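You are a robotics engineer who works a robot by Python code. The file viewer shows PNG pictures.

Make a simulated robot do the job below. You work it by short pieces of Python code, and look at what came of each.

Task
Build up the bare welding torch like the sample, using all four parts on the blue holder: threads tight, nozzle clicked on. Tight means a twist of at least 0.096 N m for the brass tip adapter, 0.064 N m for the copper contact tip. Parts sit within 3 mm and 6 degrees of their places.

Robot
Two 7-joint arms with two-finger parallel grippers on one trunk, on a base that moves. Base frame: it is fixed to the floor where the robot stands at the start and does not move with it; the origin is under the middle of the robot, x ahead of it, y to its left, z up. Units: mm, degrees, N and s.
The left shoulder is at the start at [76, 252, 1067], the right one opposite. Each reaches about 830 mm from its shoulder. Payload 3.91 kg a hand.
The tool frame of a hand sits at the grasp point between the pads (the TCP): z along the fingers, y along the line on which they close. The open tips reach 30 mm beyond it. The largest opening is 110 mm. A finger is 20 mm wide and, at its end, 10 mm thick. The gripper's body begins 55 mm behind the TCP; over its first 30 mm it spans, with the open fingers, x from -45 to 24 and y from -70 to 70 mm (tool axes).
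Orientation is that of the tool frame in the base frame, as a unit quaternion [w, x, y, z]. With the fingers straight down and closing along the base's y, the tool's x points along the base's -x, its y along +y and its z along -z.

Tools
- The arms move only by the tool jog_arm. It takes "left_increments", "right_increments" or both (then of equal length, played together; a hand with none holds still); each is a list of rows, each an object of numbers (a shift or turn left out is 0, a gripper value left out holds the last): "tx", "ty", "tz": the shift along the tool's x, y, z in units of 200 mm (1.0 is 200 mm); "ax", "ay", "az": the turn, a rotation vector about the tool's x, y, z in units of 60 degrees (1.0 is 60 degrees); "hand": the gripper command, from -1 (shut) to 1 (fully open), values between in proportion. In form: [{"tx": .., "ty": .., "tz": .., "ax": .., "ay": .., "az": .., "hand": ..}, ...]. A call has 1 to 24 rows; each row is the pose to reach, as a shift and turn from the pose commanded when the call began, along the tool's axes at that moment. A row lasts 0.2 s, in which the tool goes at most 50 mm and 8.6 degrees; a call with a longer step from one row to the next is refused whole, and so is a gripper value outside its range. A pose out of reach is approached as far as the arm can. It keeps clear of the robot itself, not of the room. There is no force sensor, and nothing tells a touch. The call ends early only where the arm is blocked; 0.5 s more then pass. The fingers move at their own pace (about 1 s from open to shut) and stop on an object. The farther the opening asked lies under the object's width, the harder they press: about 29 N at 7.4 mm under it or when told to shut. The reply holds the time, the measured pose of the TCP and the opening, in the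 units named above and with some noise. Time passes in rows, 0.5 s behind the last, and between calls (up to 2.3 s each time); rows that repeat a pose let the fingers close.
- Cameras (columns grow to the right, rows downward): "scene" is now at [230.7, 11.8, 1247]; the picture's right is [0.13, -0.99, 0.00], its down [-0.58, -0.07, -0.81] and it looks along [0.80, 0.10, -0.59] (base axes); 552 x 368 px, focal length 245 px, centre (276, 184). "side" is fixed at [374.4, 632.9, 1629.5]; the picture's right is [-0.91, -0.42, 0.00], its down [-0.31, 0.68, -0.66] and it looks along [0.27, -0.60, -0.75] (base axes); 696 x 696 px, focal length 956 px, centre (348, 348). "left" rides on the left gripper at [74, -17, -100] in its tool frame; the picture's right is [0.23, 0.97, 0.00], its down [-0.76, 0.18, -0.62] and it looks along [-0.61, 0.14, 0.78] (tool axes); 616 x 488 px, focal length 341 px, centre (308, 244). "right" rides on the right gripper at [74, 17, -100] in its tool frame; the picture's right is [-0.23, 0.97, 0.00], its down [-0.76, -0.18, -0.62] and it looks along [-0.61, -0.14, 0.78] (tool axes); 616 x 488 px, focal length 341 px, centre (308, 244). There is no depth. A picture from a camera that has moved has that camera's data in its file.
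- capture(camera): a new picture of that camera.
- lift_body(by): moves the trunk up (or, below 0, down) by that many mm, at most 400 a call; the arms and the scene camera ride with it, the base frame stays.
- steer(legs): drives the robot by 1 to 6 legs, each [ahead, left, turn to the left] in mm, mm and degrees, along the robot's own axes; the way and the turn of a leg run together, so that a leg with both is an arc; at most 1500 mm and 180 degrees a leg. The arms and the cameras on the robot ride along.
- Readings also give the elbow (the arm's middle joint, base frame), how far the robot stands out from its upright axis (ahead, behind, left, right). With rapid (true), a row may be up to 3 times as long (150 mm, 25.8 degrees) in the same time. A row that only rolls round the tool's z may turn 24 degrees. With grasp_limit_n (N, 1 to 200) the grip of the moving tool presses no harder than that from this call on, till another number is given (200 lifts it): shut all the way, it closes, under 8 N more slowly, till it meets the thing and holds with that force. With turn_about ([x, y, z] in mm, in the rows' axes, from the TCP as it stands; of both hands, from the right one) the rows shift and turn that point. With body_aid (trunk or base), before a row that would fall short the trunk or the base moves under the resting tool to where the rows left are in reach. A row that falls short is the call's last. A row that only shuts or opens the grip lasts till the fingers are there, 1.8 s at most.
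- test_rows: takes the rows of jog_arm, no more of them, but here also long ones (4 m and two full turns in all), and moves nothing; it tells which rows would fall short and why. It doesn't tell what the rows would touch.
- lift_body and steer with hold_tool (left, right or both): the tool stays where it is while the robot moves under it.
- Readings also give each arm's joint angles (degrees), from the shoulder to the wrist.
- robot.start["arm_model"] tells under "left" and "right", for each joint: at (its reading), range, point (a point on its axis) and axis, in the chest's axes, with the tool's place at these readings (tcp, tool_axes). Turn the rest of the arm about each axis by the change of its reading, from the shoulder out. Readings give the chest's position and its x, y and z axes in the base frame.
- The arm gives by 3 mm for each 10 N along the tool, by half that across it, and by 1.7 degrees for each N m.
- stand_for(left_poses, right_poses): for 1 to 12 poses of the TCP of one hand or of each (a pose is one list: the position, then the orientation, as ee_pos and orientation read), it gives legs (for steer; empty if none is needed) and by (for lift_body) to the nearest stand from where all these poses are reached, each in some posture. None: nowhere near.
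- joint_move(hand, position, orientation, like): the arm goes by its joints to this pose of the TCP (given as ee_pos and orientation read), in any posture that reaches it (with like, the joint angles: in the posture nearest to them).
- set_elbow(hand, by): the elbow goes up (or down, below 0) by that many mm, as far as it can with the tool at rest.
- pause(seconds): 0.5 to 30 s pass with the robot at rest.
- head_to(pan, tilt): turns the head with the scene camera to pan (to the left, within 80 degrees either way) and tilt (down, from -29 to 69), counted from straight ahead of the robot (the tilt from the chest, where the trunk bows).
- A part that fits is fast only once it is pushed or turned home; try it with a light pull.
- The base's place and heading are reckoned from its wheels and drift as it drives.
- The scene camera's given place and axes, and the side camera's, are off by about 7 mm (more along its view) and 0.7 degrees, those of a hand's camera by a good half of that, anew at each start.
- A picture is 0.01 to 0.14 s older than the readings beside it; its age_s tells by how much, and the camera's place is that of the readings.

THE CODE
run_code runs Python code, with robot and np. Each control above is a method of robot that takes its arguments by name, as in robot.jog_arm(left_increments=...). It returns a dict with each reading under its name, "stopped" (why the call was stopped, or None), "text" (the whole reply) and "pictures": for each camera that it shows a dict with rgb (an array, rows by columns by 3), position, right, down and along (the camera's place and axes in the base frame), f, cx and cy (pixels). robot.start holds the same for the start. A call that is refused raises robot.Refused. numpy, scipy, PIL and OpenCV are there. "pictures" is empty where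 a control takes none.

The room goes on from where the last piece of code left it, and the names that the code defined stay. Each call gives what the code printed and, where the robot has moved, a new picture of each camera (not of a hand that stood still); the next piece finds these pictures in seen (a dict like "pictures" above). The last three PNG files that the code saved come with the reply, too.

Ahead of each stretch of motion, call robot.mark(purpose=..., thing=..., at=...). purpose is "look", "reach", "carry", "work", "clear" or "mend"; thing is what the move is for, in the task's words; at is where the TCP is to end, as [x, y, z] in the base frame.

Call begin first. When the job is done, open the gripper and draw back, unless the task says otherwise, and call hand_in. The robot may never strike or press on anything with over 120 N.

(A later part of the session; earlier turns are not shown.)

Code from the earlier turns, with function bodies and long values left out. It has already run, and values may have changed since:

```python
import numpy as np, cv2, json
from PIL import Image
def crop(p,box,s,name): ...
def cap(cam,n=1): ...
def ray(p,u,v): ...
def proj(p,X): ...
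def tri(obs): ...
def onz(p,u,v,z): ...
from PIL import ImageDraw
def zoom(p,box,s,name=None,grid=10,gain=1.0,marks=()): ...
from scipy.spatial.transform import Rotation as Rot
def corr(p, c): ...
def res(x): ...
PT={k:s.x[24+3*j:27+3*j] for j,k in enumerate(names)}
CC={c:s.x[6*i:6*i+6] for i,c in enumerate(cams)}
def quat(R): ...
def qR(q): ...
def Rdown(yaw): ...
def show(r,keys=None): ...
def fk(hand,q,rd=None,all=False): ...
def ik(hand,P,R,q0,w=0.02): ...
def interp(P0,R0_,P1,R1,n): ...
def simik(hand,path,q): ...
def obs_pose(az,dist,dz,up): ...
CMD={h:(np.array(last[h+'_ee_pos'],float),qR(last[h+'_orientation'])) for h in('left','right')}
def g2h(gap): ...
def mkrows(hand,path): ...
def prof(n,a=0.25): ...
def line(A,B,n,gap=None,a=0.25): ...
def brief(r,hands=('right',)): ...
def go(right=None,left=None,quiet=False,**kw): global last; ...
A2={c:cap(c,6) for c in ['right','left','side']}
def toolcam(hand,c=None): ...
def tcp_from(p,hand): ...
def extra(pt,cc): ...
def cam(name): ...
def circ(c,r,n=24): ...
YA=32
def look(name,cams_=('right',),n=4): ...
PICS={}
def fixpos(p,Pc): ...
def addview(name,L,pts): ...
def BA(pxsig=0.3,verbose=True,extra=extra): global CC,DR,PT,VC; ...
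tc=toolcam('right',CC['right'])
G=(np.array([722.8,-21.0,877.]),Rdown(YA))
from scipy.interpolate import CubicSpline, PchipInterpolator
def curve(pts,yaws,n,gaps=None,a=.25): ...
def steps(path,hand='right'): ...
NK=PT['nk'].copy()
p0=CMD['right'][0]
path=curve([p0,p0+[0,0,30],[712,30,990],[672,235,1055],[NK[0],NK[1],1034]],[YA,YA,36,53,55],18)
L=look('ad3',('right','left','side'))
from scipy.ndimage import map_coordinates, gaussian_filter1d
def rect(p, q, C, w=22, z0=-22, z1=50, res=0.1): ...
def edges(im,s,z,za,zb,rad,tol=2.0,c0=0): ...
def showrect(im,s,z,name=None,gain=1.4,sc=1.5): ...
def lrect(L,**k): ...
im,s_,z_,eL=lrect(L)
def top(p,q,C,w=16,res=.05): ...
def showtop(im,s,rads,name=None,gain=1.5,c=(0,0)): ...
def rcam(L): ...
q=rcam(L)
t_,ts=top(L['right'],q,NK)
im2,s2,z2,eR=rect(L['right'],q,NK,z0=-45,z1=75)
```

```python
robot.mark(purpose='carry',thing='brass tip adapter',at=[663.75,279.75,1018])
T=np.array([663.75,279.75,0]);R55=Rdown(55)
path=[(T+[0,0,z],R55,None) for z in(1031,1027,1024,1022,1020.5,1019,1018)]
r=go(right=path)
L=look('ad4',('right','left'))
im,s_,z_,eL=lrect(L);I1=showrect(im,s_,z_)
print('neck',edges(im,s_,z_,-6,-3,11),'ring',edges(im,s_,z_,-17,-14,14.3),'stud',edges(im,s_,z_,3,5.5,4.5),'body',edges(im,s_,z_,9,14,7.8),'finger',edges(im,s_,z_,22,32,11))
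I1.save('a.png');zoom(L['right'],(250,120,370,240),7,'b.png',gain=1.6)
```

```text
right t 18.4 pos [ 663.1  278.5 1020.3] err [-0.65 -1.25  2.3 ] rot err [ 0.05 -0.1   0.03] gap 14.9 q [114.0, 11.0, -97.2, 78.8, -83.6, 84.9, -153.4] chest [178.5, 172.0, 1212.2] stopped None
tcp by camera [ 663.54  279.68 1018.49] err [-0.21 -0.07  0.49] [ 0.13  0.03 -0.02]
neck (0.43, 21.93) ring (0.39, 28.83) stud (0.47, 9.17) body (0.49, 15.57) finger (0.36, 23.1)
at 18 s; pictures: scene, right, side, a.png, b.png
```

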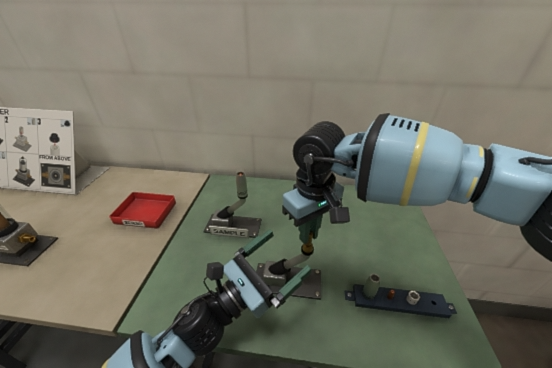

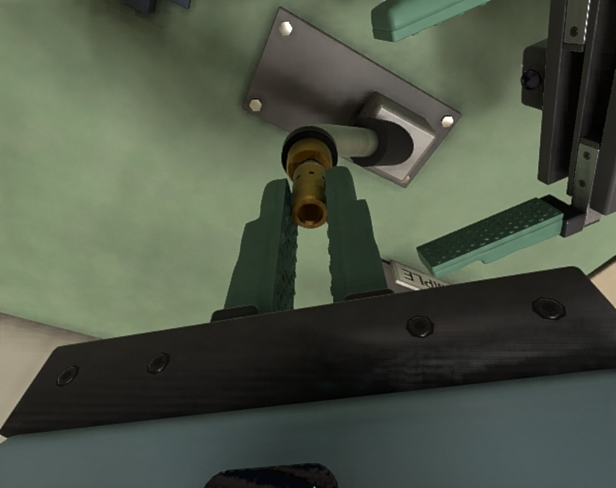

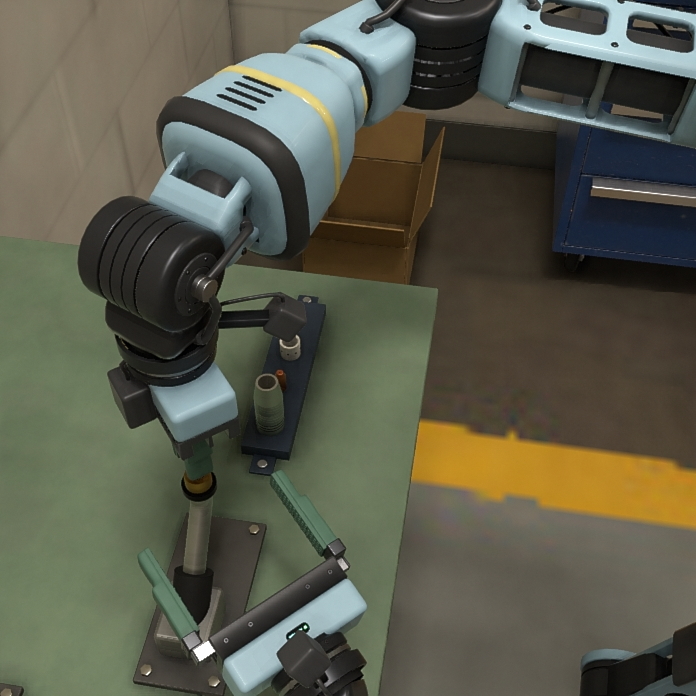

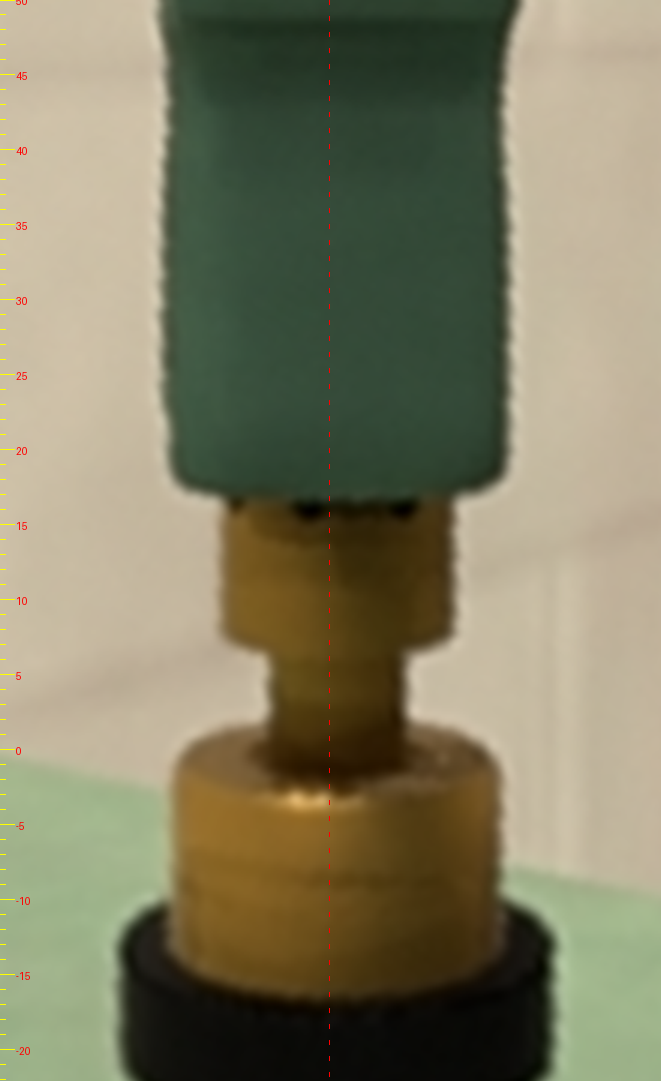

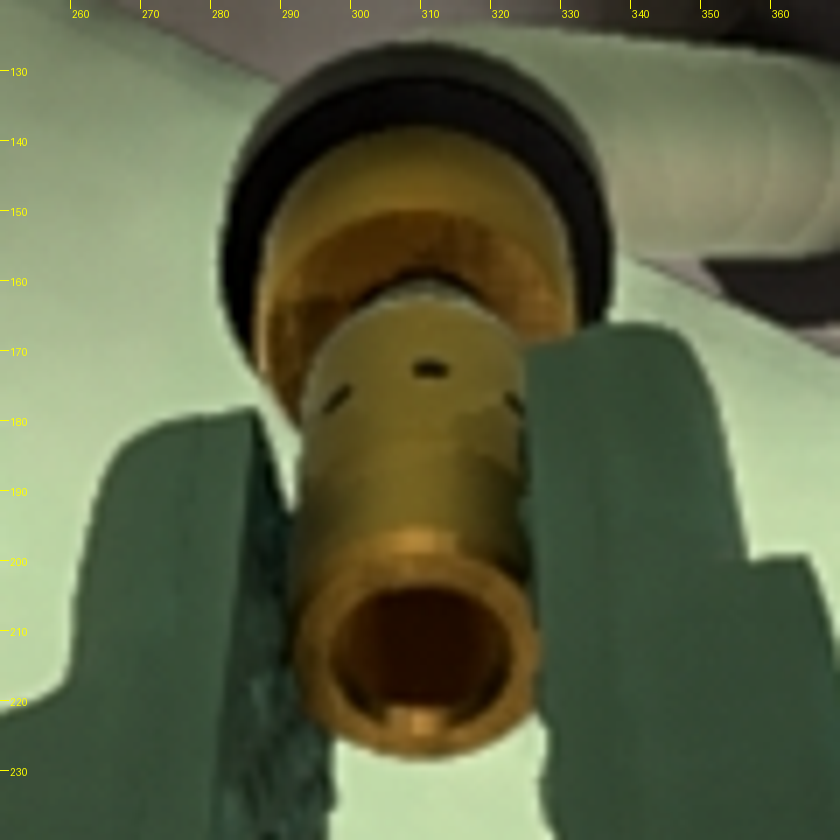

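```python
def vedge(im,s,z,c,off,zr,w=0.5):
    o=[]
    for sg in(-1,1):
        m=abs(s-c-sg*off)<w;pr=im[:,m].mean(1);g=np.linalg.norm(gaussian_filter1d(pr,2,axis=0,order=1),axis=1)
        k=np.where((z>=zr[0])&(z<=zr[1]))[0];i=k[np.argmax(g[k])];ww=g[i-4:i+5]-g[i-4:i+5].min();o.append(float((z[i-4:i+5]*ww).sum()/ww.sum()))
    return np.round(o,2)
for n,c,cn,zs in(('ad3',1.28,.52,22.3),('ad4',.49,.43,7)):
    im,s_,z_,eL=lrect(PICS[n]);print(n,'shoulder',vedge(im,s_,z_,c,6.5,(zs-2,zs+2)),'ring top',vedge(im,s_,z_,cn,12.8,(-13,-8)),'neck top',vedge(im,s_,z_,cn,8,(-1,3)))
```

```text
ad3 shoulder [22.02 22.03] ring top [-10.67 -10.77] neck top [1.22 1.25]
ad4 shoulder [6.88 6.89] ring top [-10.62 -10.74] neck top [1.19 1.2 ]
at 18 s; pictures: none, as the robot has not moved
```

```python
AX=np.array([663.32,278.96,0]);YAW=55.
ecc=np.array([0.9,-0.1,0])
def pose(yaw,z,e=None):
    R=Rdown(yaw);e=ecc if e is None else np.array(e,float);return (AX+[0,0,z]-R@e,R)
robot.mark(purpose='work',thing='brass tip adapter',at=[663.3,279.0,1015])
path=[(*pose(55-8.4*i,1017.0-0.035*i),None) for i in range(0,15)];YAW=55-8.4*14
r=go(right=path)
def meas(name,zs,rb=7.8,off=6.5,show=True):
    L=look(name,('right','left'));im,s_,z_,eL=lrect(L)
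    ring=edges(im,s_,z_,-17,-14,14.3);rt=vedge(im,s_,z_,ring[0],12.8,(-13,-8)).mean()
    print('ring',ring,'ringtop',rt.round(2),'body',edges(im,s_,z_,zs+2,zs+6,rb,c0=ring[0]),'shoulder',vedge(im,s_,z_,ring[0],off,(zs-2.5,zs+2))-(rt+10.7))
    if show: showrect(im,s_,z_,'a.png');zoom(L['right'],(250,120,370,240),7,'b.png',gain=1.6)
    return L
L=meas('ad5',6)
```

```text
right t 21.8 pos [ 663.9  277.4 1017.1] err [ 0.08 -0.81  0.59] rot err [ 0.06  0.1  -0.17] gap 14.9 q [117.5, 10.6, -102.5, 79.0, -79.4, 81.1, -36.3] chest [178.8, 172.1, 1211.7] stopped None
tcp by camera [ 663.84  278.48 1017.2 ] err [0.01 0.27 0.69] [-0.08  0.01 -0.17]
ring (0.39, 28.83) ringtop -10.66 body (-0.04, 15.54) shoulder [4.235 4.705]
at 22 s; pictures: scene, right, side, a.png, b.png
```

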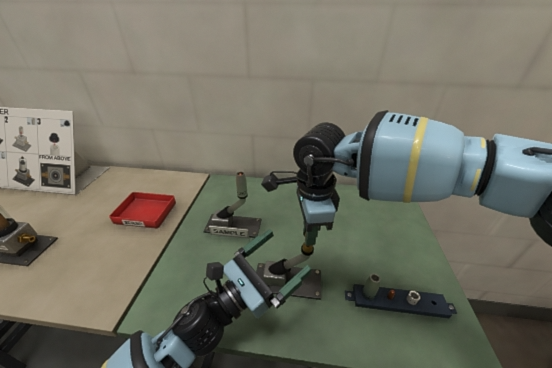

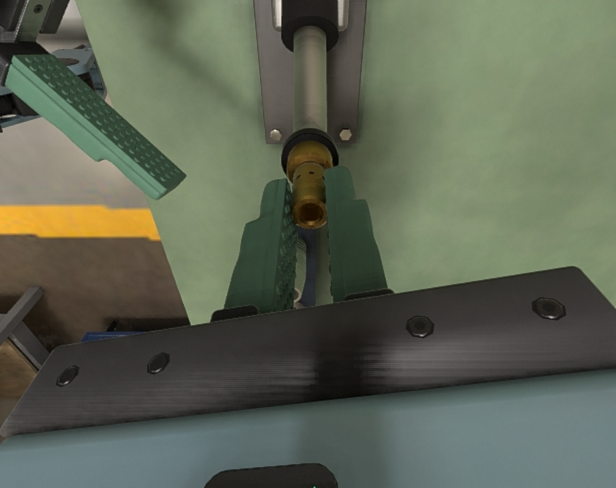

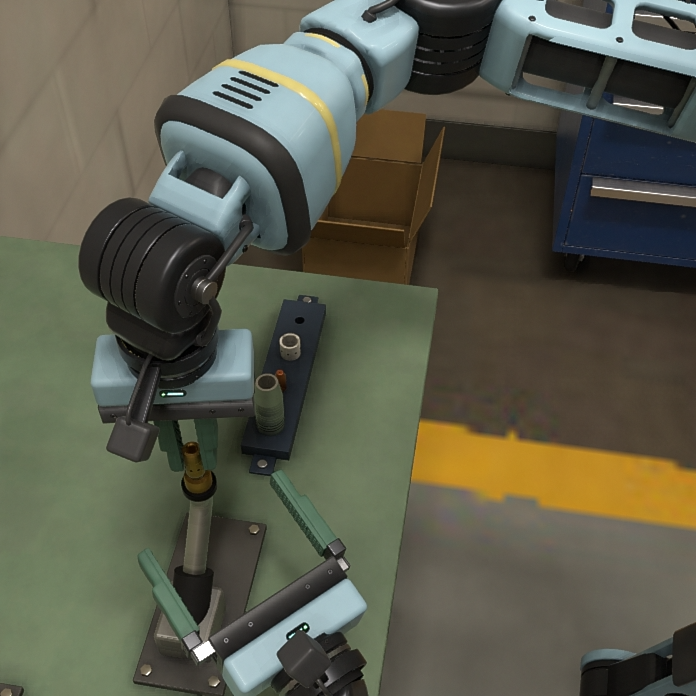

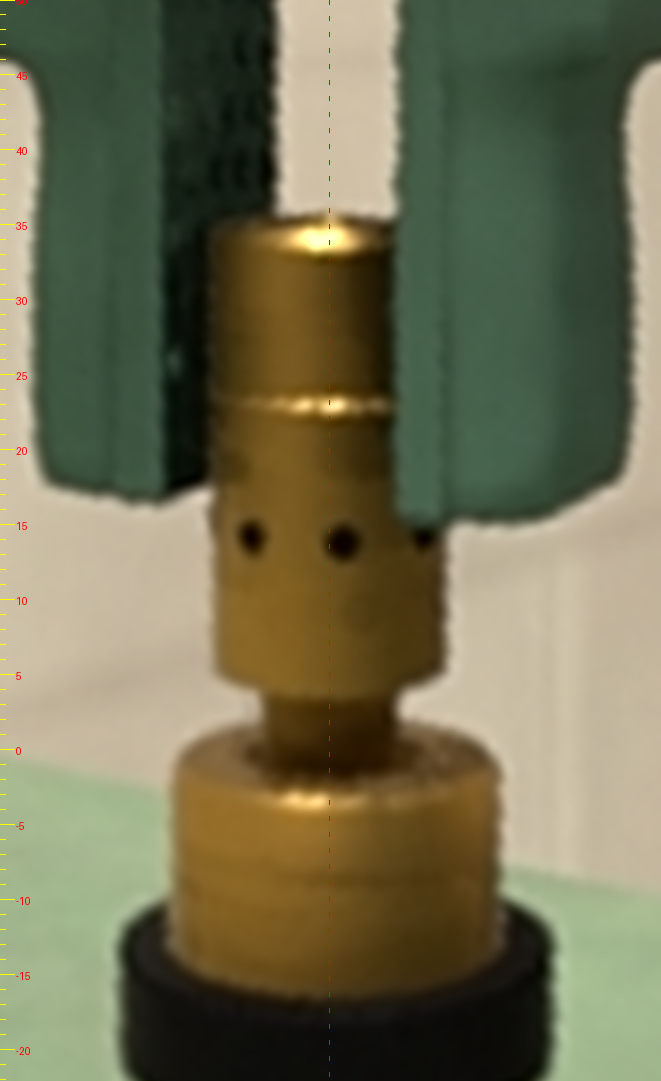

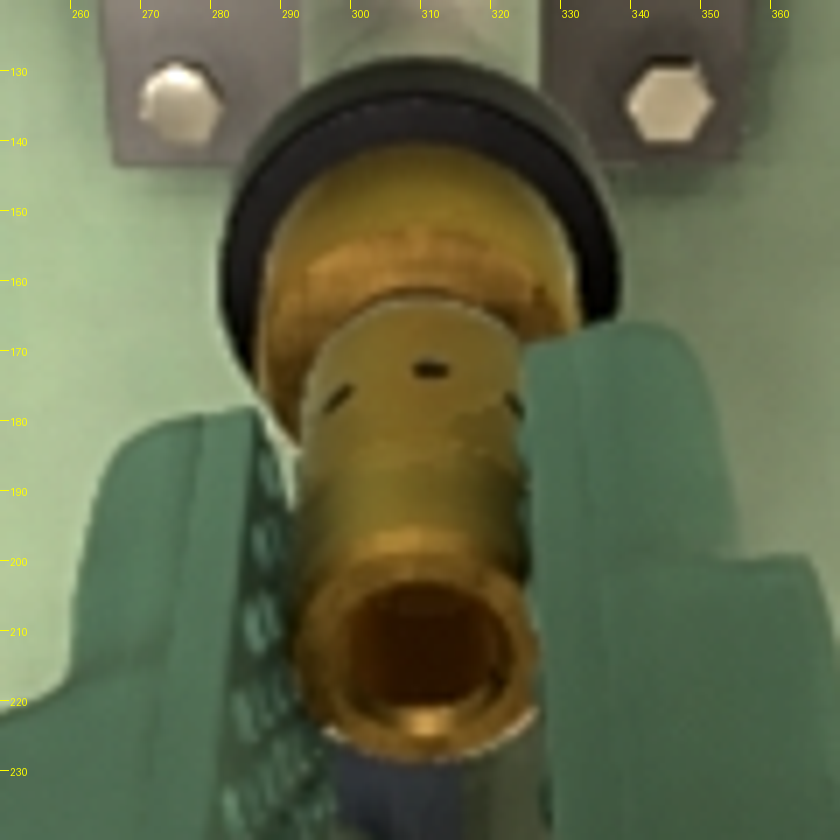

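```python
AX=AX+0.2*eL
r=go(right=[(*pose(YAW,z),None) for z in(1015.6,1014.8,1014.0)])
L=meas('ad6',3.5)
```

```text
right t 22.5 pos [ 663.6  278.1 1014.6] err [-0.1   0.05  0.6 ] rot err [ 0.    0.   -0.07] gap 14.9 q [117.3, 10.6, -102.6, 79.1, -79.5, 81.0, -36.4] chest [178.4, 172.1, 1211.7] stopped None
tcp by camera [ 664.3   276.22 1016.58] err [ 0.6  -1.83  2.58] [-0.03 -0.15 -0.02]
ring (0.52, 28.88) ringtop -10.86 body (0.46, 15.51) shoulder [2.86 2.9 ]
at 22 s; pictures: scene, side, a.png, b.png
```

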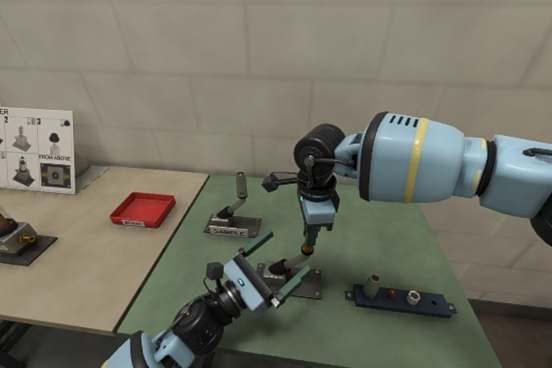

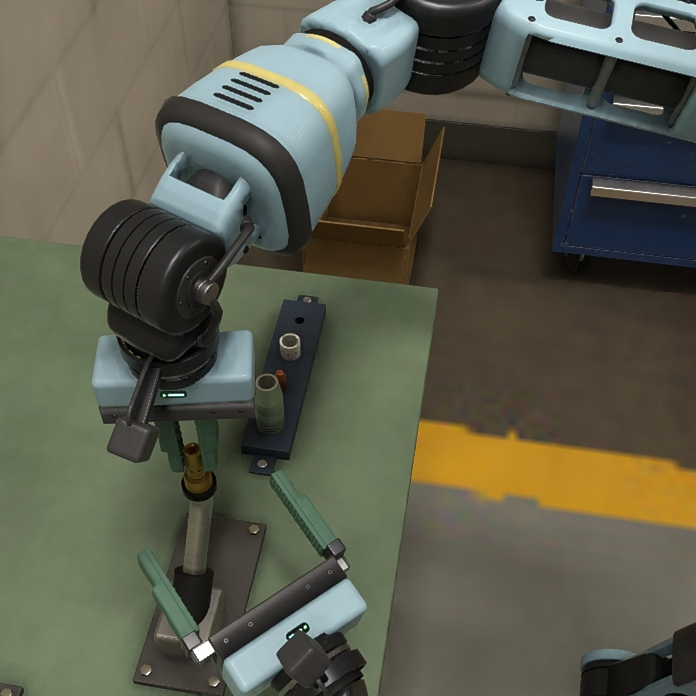

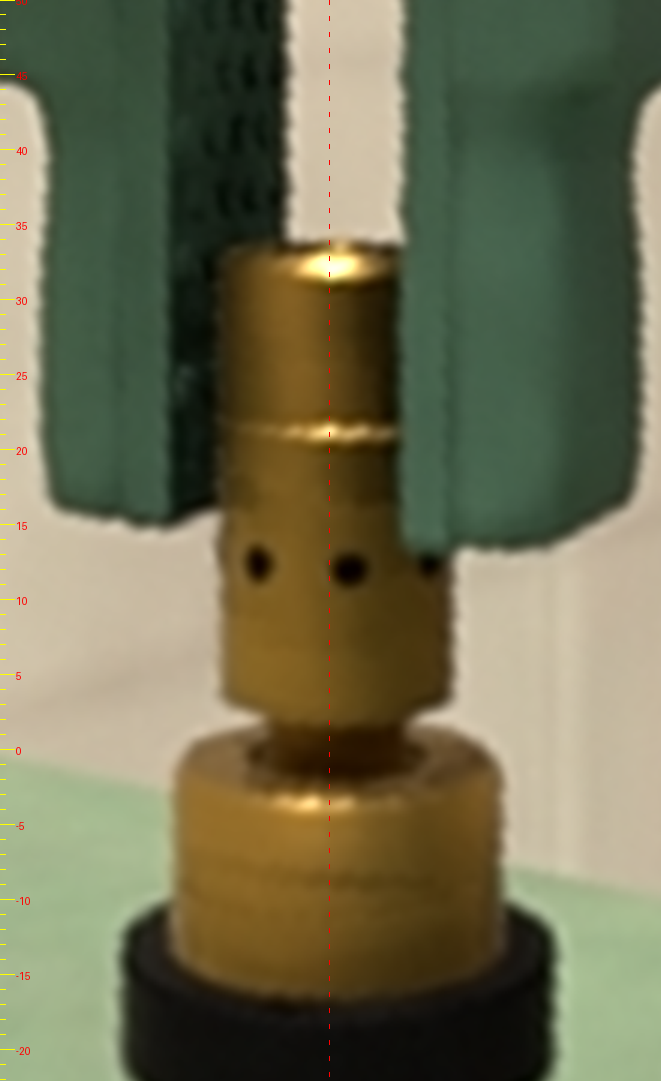

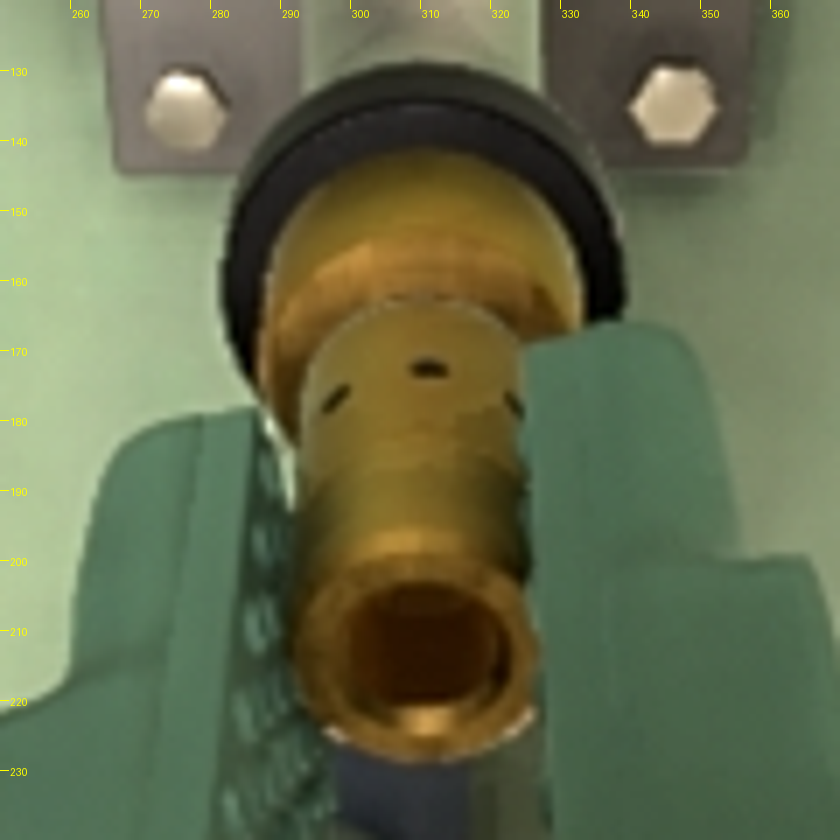

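```python
path=[(*pose(YAW-8.4*i,1013.7-0.04*i),None) for i in range(1,25)];YAW-=8.4*24
r=go(right=path);print(YAW,[l for l in r['text'].split('\n') if 'allow' in l])
L=meas('ad7',2)
```

```text
right t 27.6 pos [ 663.3  279.7 1014.7] err [0.3  0.01 1.96] rot err [ 0.01 -0.16 -0.12] gap 15.0 q [129.6, 6.0, -120.3, 79.4, -63.0, 68.2, 161.3] chest [179.1, 172.4, 1210.1] stopped None
-264.20000000000005 ["right joints allow a turn about the tool's z of: [20.0, -330.0]"]
tcp by camera [ 663.08  279.16 1014.37] err [ 0.08 -0.53  1.63] [ 0.03 -0.15 -0.21]
ring (0.58, 28.88) ringtop -10.99 body (0.54, 15.54) shoulder [2.53 2.51]
at 28 s; pictures: scene, right, side, a.png, b.png
```

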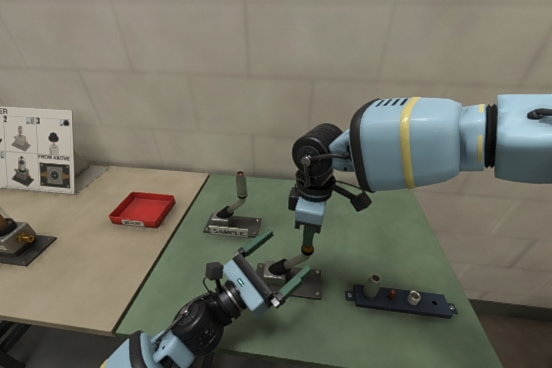

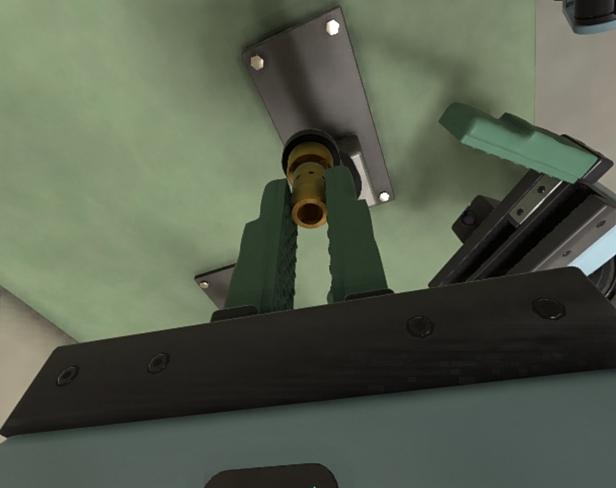

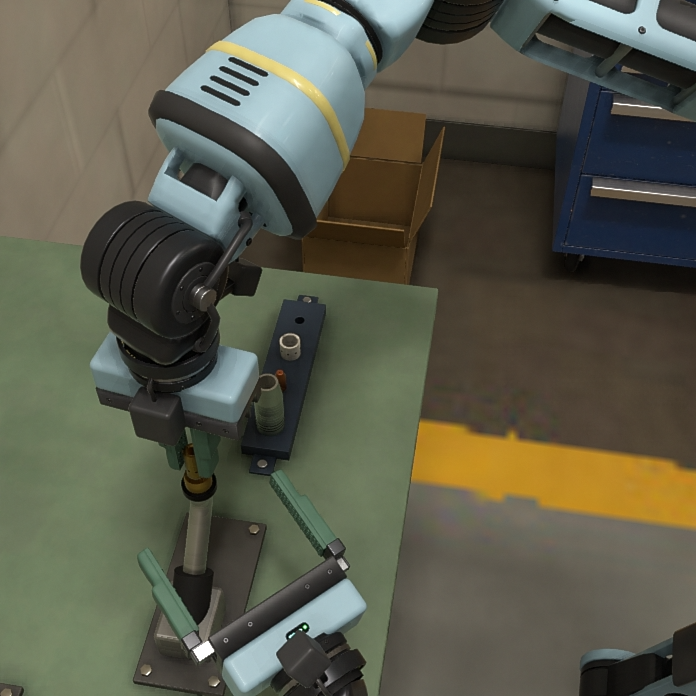

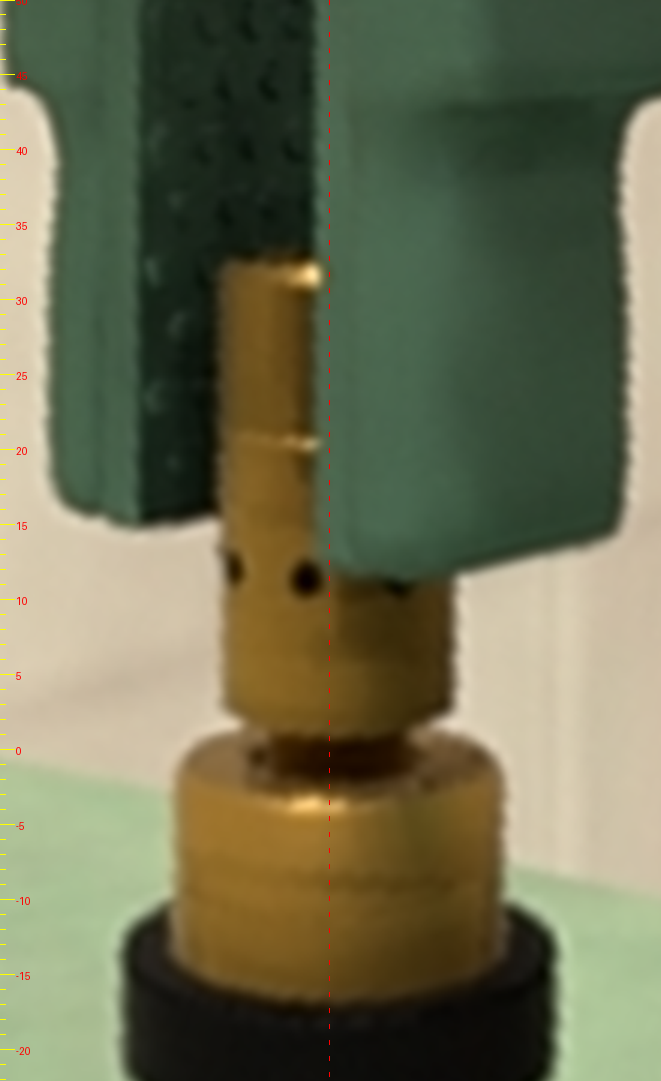

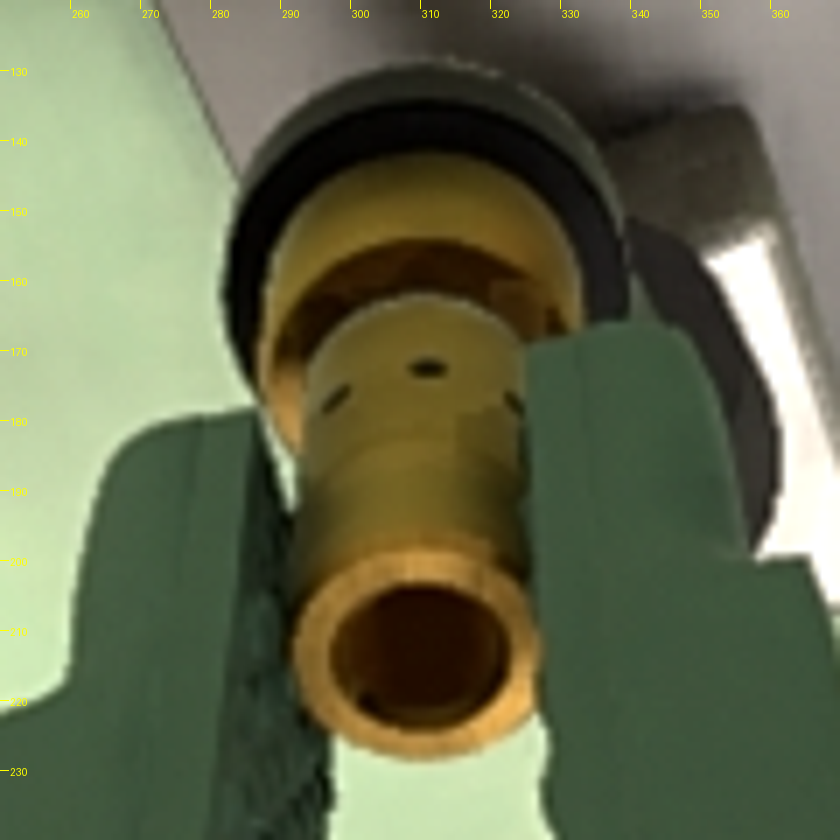

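```python
def holes(L):
    im,s_,z_,eL=lrect(L);ring=edges(im,s_,z_,-17,-14,14.3);rt=vedge(im,s_,z_,ring[0],12.8,(-13,-8)).mean()
    g=im.sum(-1);m=(abs(s_-ring[0])<6)[None,:]&((z_>4)&(z_<18))[:,None]
    lab,n=ndi.label((g<0.35*np.median(g[m]))&m);o=[]
    for i in range(1,n+1):
        k=lab==i
        if 100<k.sum()<700:
            yy,xx=np.nonzero(k);sx=s_[xx].mean()-ring[0];zz=z_[yy].mean()-(rt+10.7);d=np.sqrt(max(7.8**2-sx**2,0))
            o.append((round(np.degrees(np.arcsin(sx/7.9)),1),round(zz+d*(50-zz)/188,2)))
    return o
import scipy.ndimage as ndi
for n in('ad5','ad6','ad7'):print(n,holes(PICS[n]))
def rolls(y0,y1,z,mx=23.5,gap=None):
    D=abs(y1-y0);n=max(2,int(np.ceil(D/mx)))
    while True:
        w=np.minimum(1,np.minimum(np.arange(1,n+1),np.arange(n,0,-1))*.5);st=w/w.sum()*D
        if st.max()<=mx:break
        n+=1
    return [(*pose(y0+np.sign(y1-y0)*a,z),gap) for a in np.cumsum(st)]
def regrip(y1,z,opn=24):
    global YAW,ecc
    P,R=CMD['right'];ecc=np.zeros(3)
    path=[(P,R,opn),(*pose(YAW,z),None)]+rolls(YAW,y1,z);path+=[(path[-1][0],path[-1][1],0)];YAW=y1
    return go(right=path)
def screw(deg,z,mx=20):
    global YAW
    path=[(*pose(YAW,z),None)]+rolls(YAW,YAW-deg,z,mx);YAW-=deg
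    r=go(right=path);print([l for l in r['text'].split('\n') if 'allow' in l]);return r
robot.mark(purpose='work',thing='brass tip adapter',at=[663.2,278.8,1013])
r=regrip(58,1013.5)
L=meas('ad8',2,show=False);print(holes(L))
r=screw(322,1012.9)
L=meas('ad9',1.5);print(holes(L))
```

```text
ad5 [(np.float64(-45.2), np.float64(15.2)), (np.float64(3.5), np.float64(15.28))]
ad6 [(np.float64(-42.0), np.float64(13.73)), (np.float64(6.0), np.float64(13.75))]
ad7 [(np.float64(-15.7), np.float64(13.21)), (np.float64(29.1), np.float64(12.43))]
right t 32.1 pos [ 662.7  278.5 1014.2] err [-0.49 -0.3   0.7 ] rot err [ 0.1   0.06 -0.26] gap 15.0 q [114.7, 11.2, -98.5, 79.2, -82.8, 83.9, -156.1] chest [179.1, 170.0, 1211.9] stopped None
tcp by camera [ 662.54  277.73 1015.49] err [-0.66 -1.08  1.99] [ 0.1   0.1  -0.31]
ring (0.36, 28.88) ringtop -10.92 body (0.31, 15.48) shoulder [2.465 2.425]
[(np.float64(23.9), np.float64(12.62)), (np.float64(-16.3), np.float64(12.53))]
right t 36.3 pos [ 662.3  276.7 1014.7] err [-0.89 -2.1   1.8 ] rot err [-0.15 -0.17 -0.09] gap 15.0 q [128.1, 6.5, -119.2, 79.2, -64.5, 69.0, 161.4] chest [178.6, 170.1, 1212.3] stopped None
["right joints allow a turn about the tool's z of: [30.0, -330.0]"]
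tcp by camera [ 662.3   279.08 1014.07] err [-0.9   0.28  1.17] [ 0.02 -0.22 -0.19]
ring (0.19, 28.85) ringtop -10.6 body (0.14, 15.5) shoulder [0.325 1.245]
[(np.float64(-23.8), np.float64(12.31)), (np.float64(22.8), np.float64(11.88))]
at 36 s; pictures: scene, side, a.png, b.png
```

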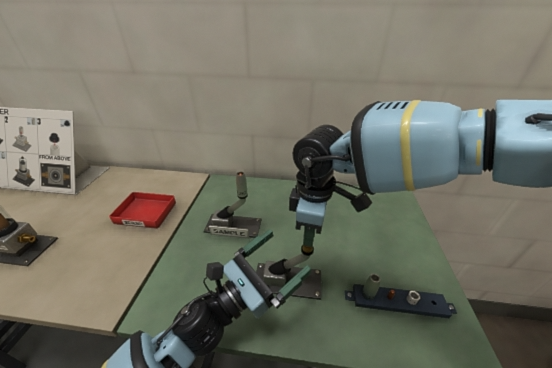

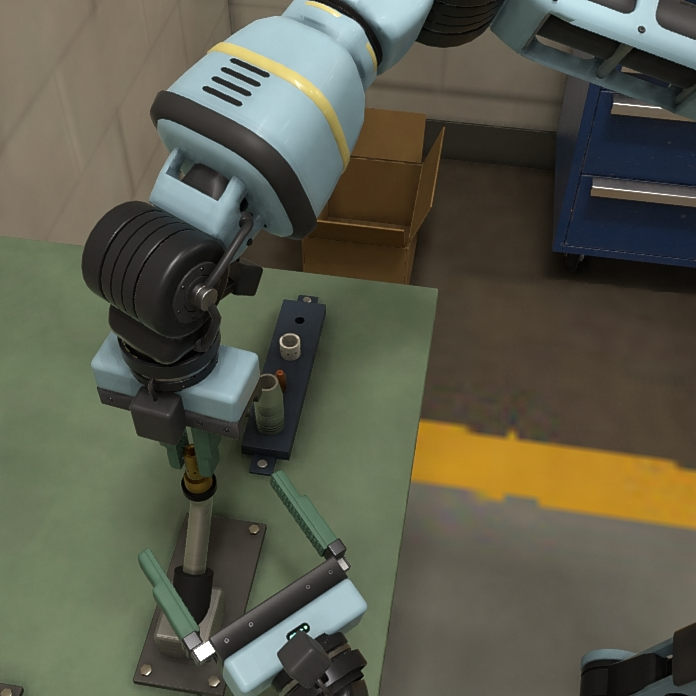

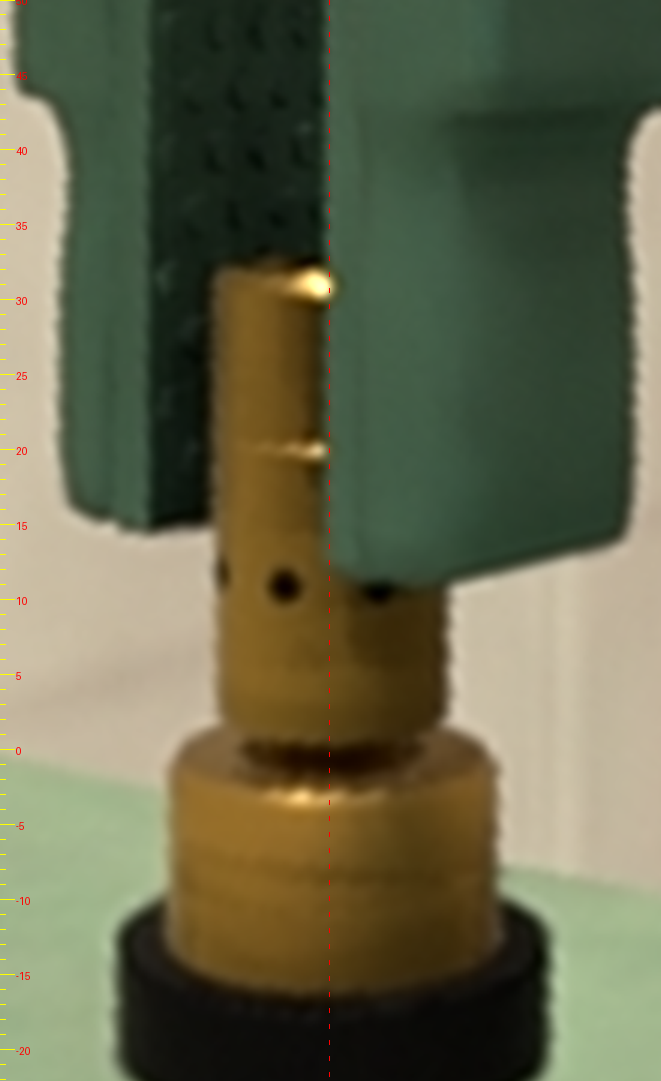

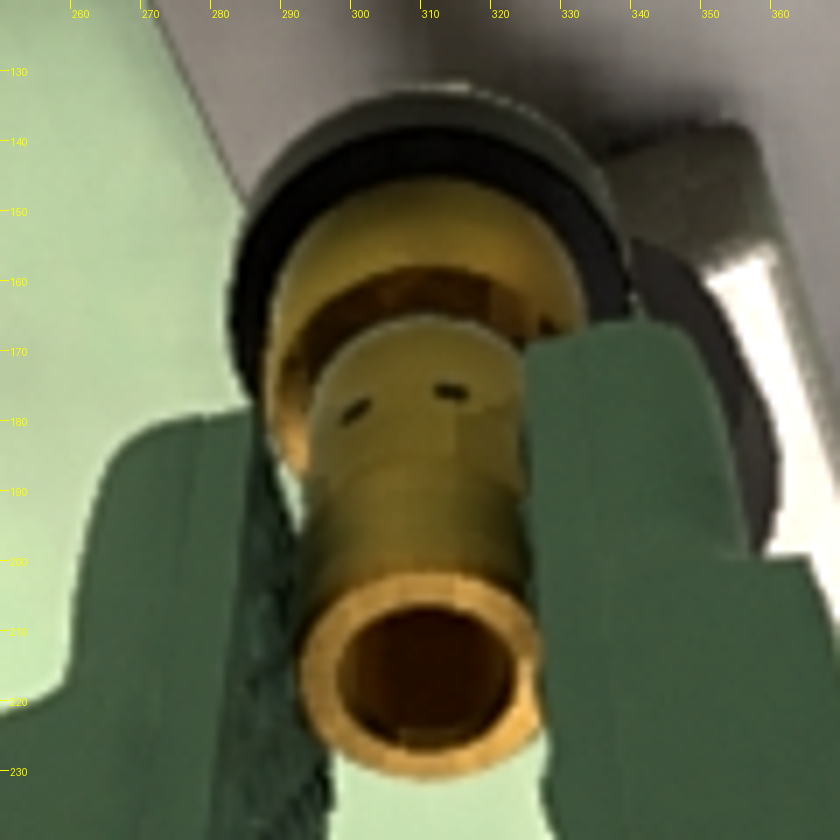

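```python
for k in range(2):
    z=1013.0-0.9*k
    r=regrip(58,z)
    L=look('adg%d'%k,('right',),2)
    r=screw(322,z-0.6)
    L=look('ads%d'%k,('right','left'));print(holes(L))
im,s_,z_,eL=lrect(L);showrect(im,s_,z_,'a.png')
I=Image.new('RGB',(1400,700));I.paste(zoom(PICS['adg1']['right'],(260,130,360,230),7,gain=1.6),(0,0));I.paste(zoom(L['right'],(260,130,360,230),7,gain=1.6),(700,0));I.save('b.png')
```

```text
right t 40.8 pos [ 662.7  279.4 1013.5] err [-0.49  0.6   0.5 ] rot err [-0.04 -0.16 -0.1 ] gap 15.1 q [114.3, 11.1, -98.2, 79.3, -83.6, 83.9, -156.1] chest [179.2, 170.0, 1212.1] stopped None
tcp by camera [ 662.59  278.28 1013.42] err [-0.61 -0.52  0.42] [ 0.16 -0.18 -0.15]
right t 45.0 pos [ 663.2  277.2 1013.1] err [ 0.01 -1.6   0.7 ] rot err [ 0.16  0.01 -0.32] gap 15.1 q [127.0, 6.8, -118.1, 78.9, -65.7, 69.6, 161.8] chest [177.5, 171.5, 1212.7] stopped None
["right joints allow a turn about the tool's z of: [10.0, -330.0]"]
tcp by camera [ 662.87  279.15 1011.79] err [-0.32  0.34 -0.61] [ 0.07  0.05 -0.3 ]
[(np.float64(-31.2), np.float64(11.34)), (np.float64(17.2), np.float64(10.29))]
right t 49.9 pos [ 662.6  278.  1014.9] err [-0.59 -0.8   2.8 ] rot err [ 0.1   0.06 -0.  ] gap 15.0 q [114.4, 11.2, -98.0, 79.4, -83.4, 84.1, -156.1] chest [179.3, 171.3, 1211.0] stopped None
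tcp by camera [ 662.65  277.89 1012.49] err [-0.55 -0.91  0.39] [ 0.15  0.05 -0.12]
right t 54.1 pos [ 664.4  278.7 1012. ] err [ 1.21 -0.1   0.5 ] rot err [-0.08 -0.09 -0.16] gap 15.0 q [127.0, 6.7, -118.1, 78.9, -65.7, 69.8, 161.7] chest [178.6, 171.4, 1213.1] stopped None
["right joints allow a turn about the tool's z of: [10.0, -330.0]"]
tcp by camera [ 661.87  277.64 1012.83] err [-1.32 -1.16  1.33] [-0.06 -0.05 -0.17]
[(np.float64(-38.2), np.float64(10.5)), (np.float64(9.2), np.float64(10.16))]
at 54 s; pictures: scene, side, a.png, b.png
```

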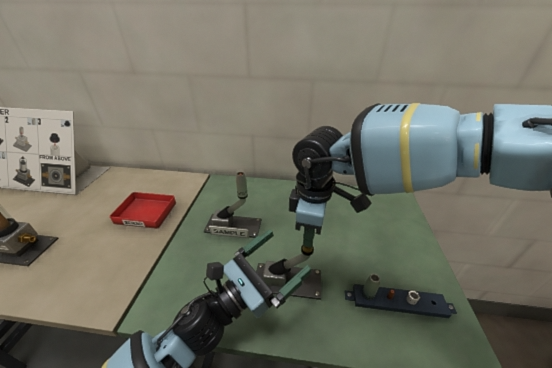

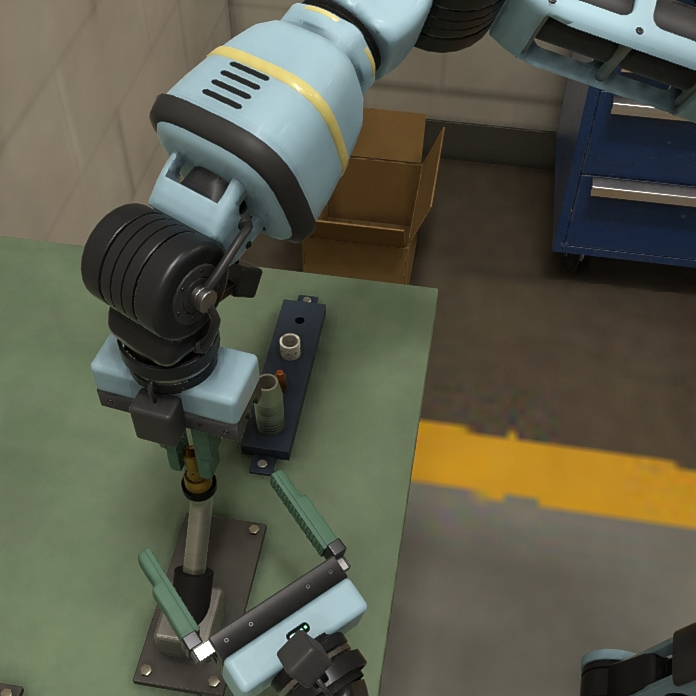

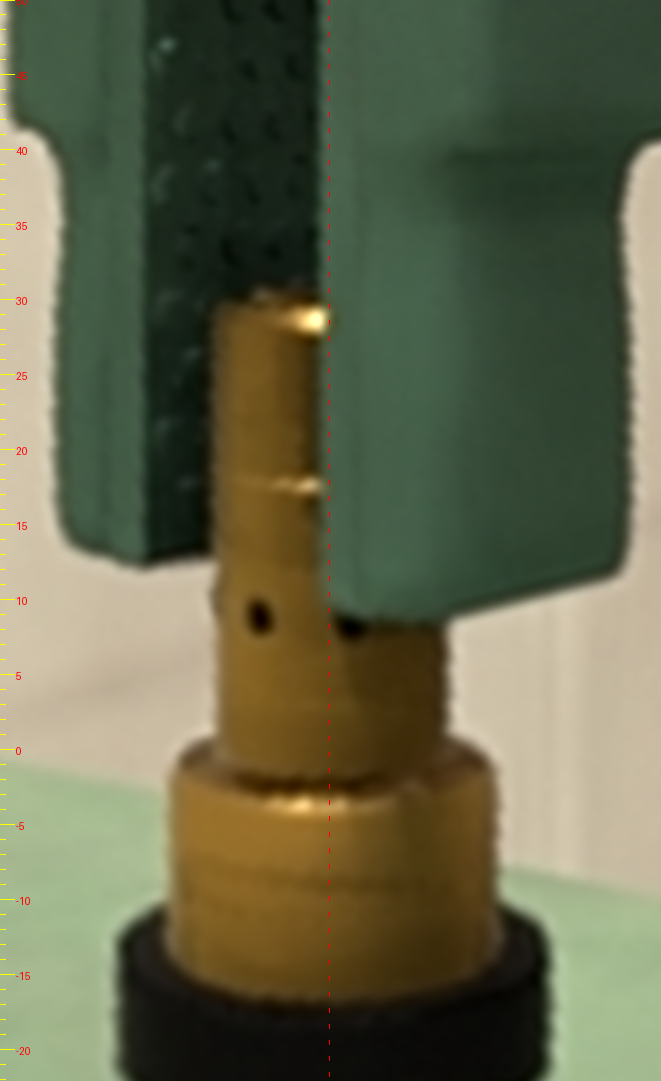

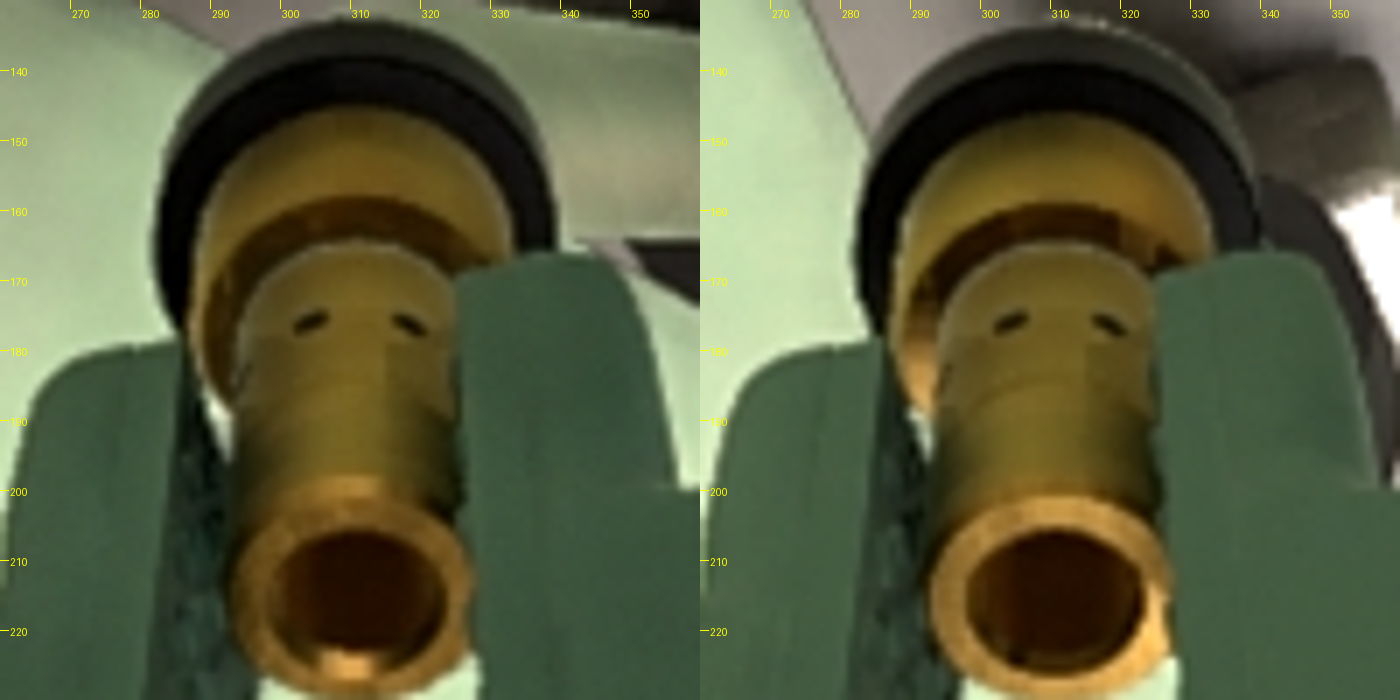

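```python
def pair(a,b,name,box=(260,130,360,230)):
    I=Image.new('RGB',(1400,700));I.paste(zoom(PICS[a]['right'],box,7,gain=1.6),(0,0));I.paste(zoom(PICS[b]['right'],box,7,gain=1.6),(700,0));I.save(name)
r=regrip(58,1011.6)
L=look('adg2',('right',),2)
r=screw(322,1011.0,mx=17)
L=look('ads2',('right','left'));print(holes(L))
im,s_,z_,eL=lrect(L);showrect(im,s_,z_,'a.png');pair('adg2','ads2','b.png')
```

```text
right t 58.6 pos [ 664.2  278.7 1012.5] err [ 1.01 -0.1   0.9 ] rot err [-0.04 -0.16  0.05] gap 15.0 q [113.8, 11.2, -97.4, 79.4, -84.3, 84.5, -156.1] chest [180.1, 171.6, 1212.2] stopped None
tcp by camera [ 660.97  278.6  1012.31] err [-2.22 -0.21  0.71] [ 0.04 -0.19  0.09]
right t 63.2 pos [ 664.3  277.2 1011.6] err [ 1.11 -1.6   0.6 ] rot err [ 0.33 -0.14 -0.25] gap 15.0 q [126.1, 7.3, -117.0, 79.3, -67.1, 70.1, 162.3] chest [177.8, 171.3, 1212.6] stopped None
["right joints allow a turn about the tool's z of: [10.0, -330.0]"]
tcp by camera [ 662.73  278.12 1011.57] err [-0.47 -0.69  0.57] [ 0.34 -0.12 -0.26]
[(np.float64(-42.2), np.float64(9.76)), (np.float64(5.4), np.float64(9.41))]
at 63 s; pictures: scene, side, a.png, b.png
```

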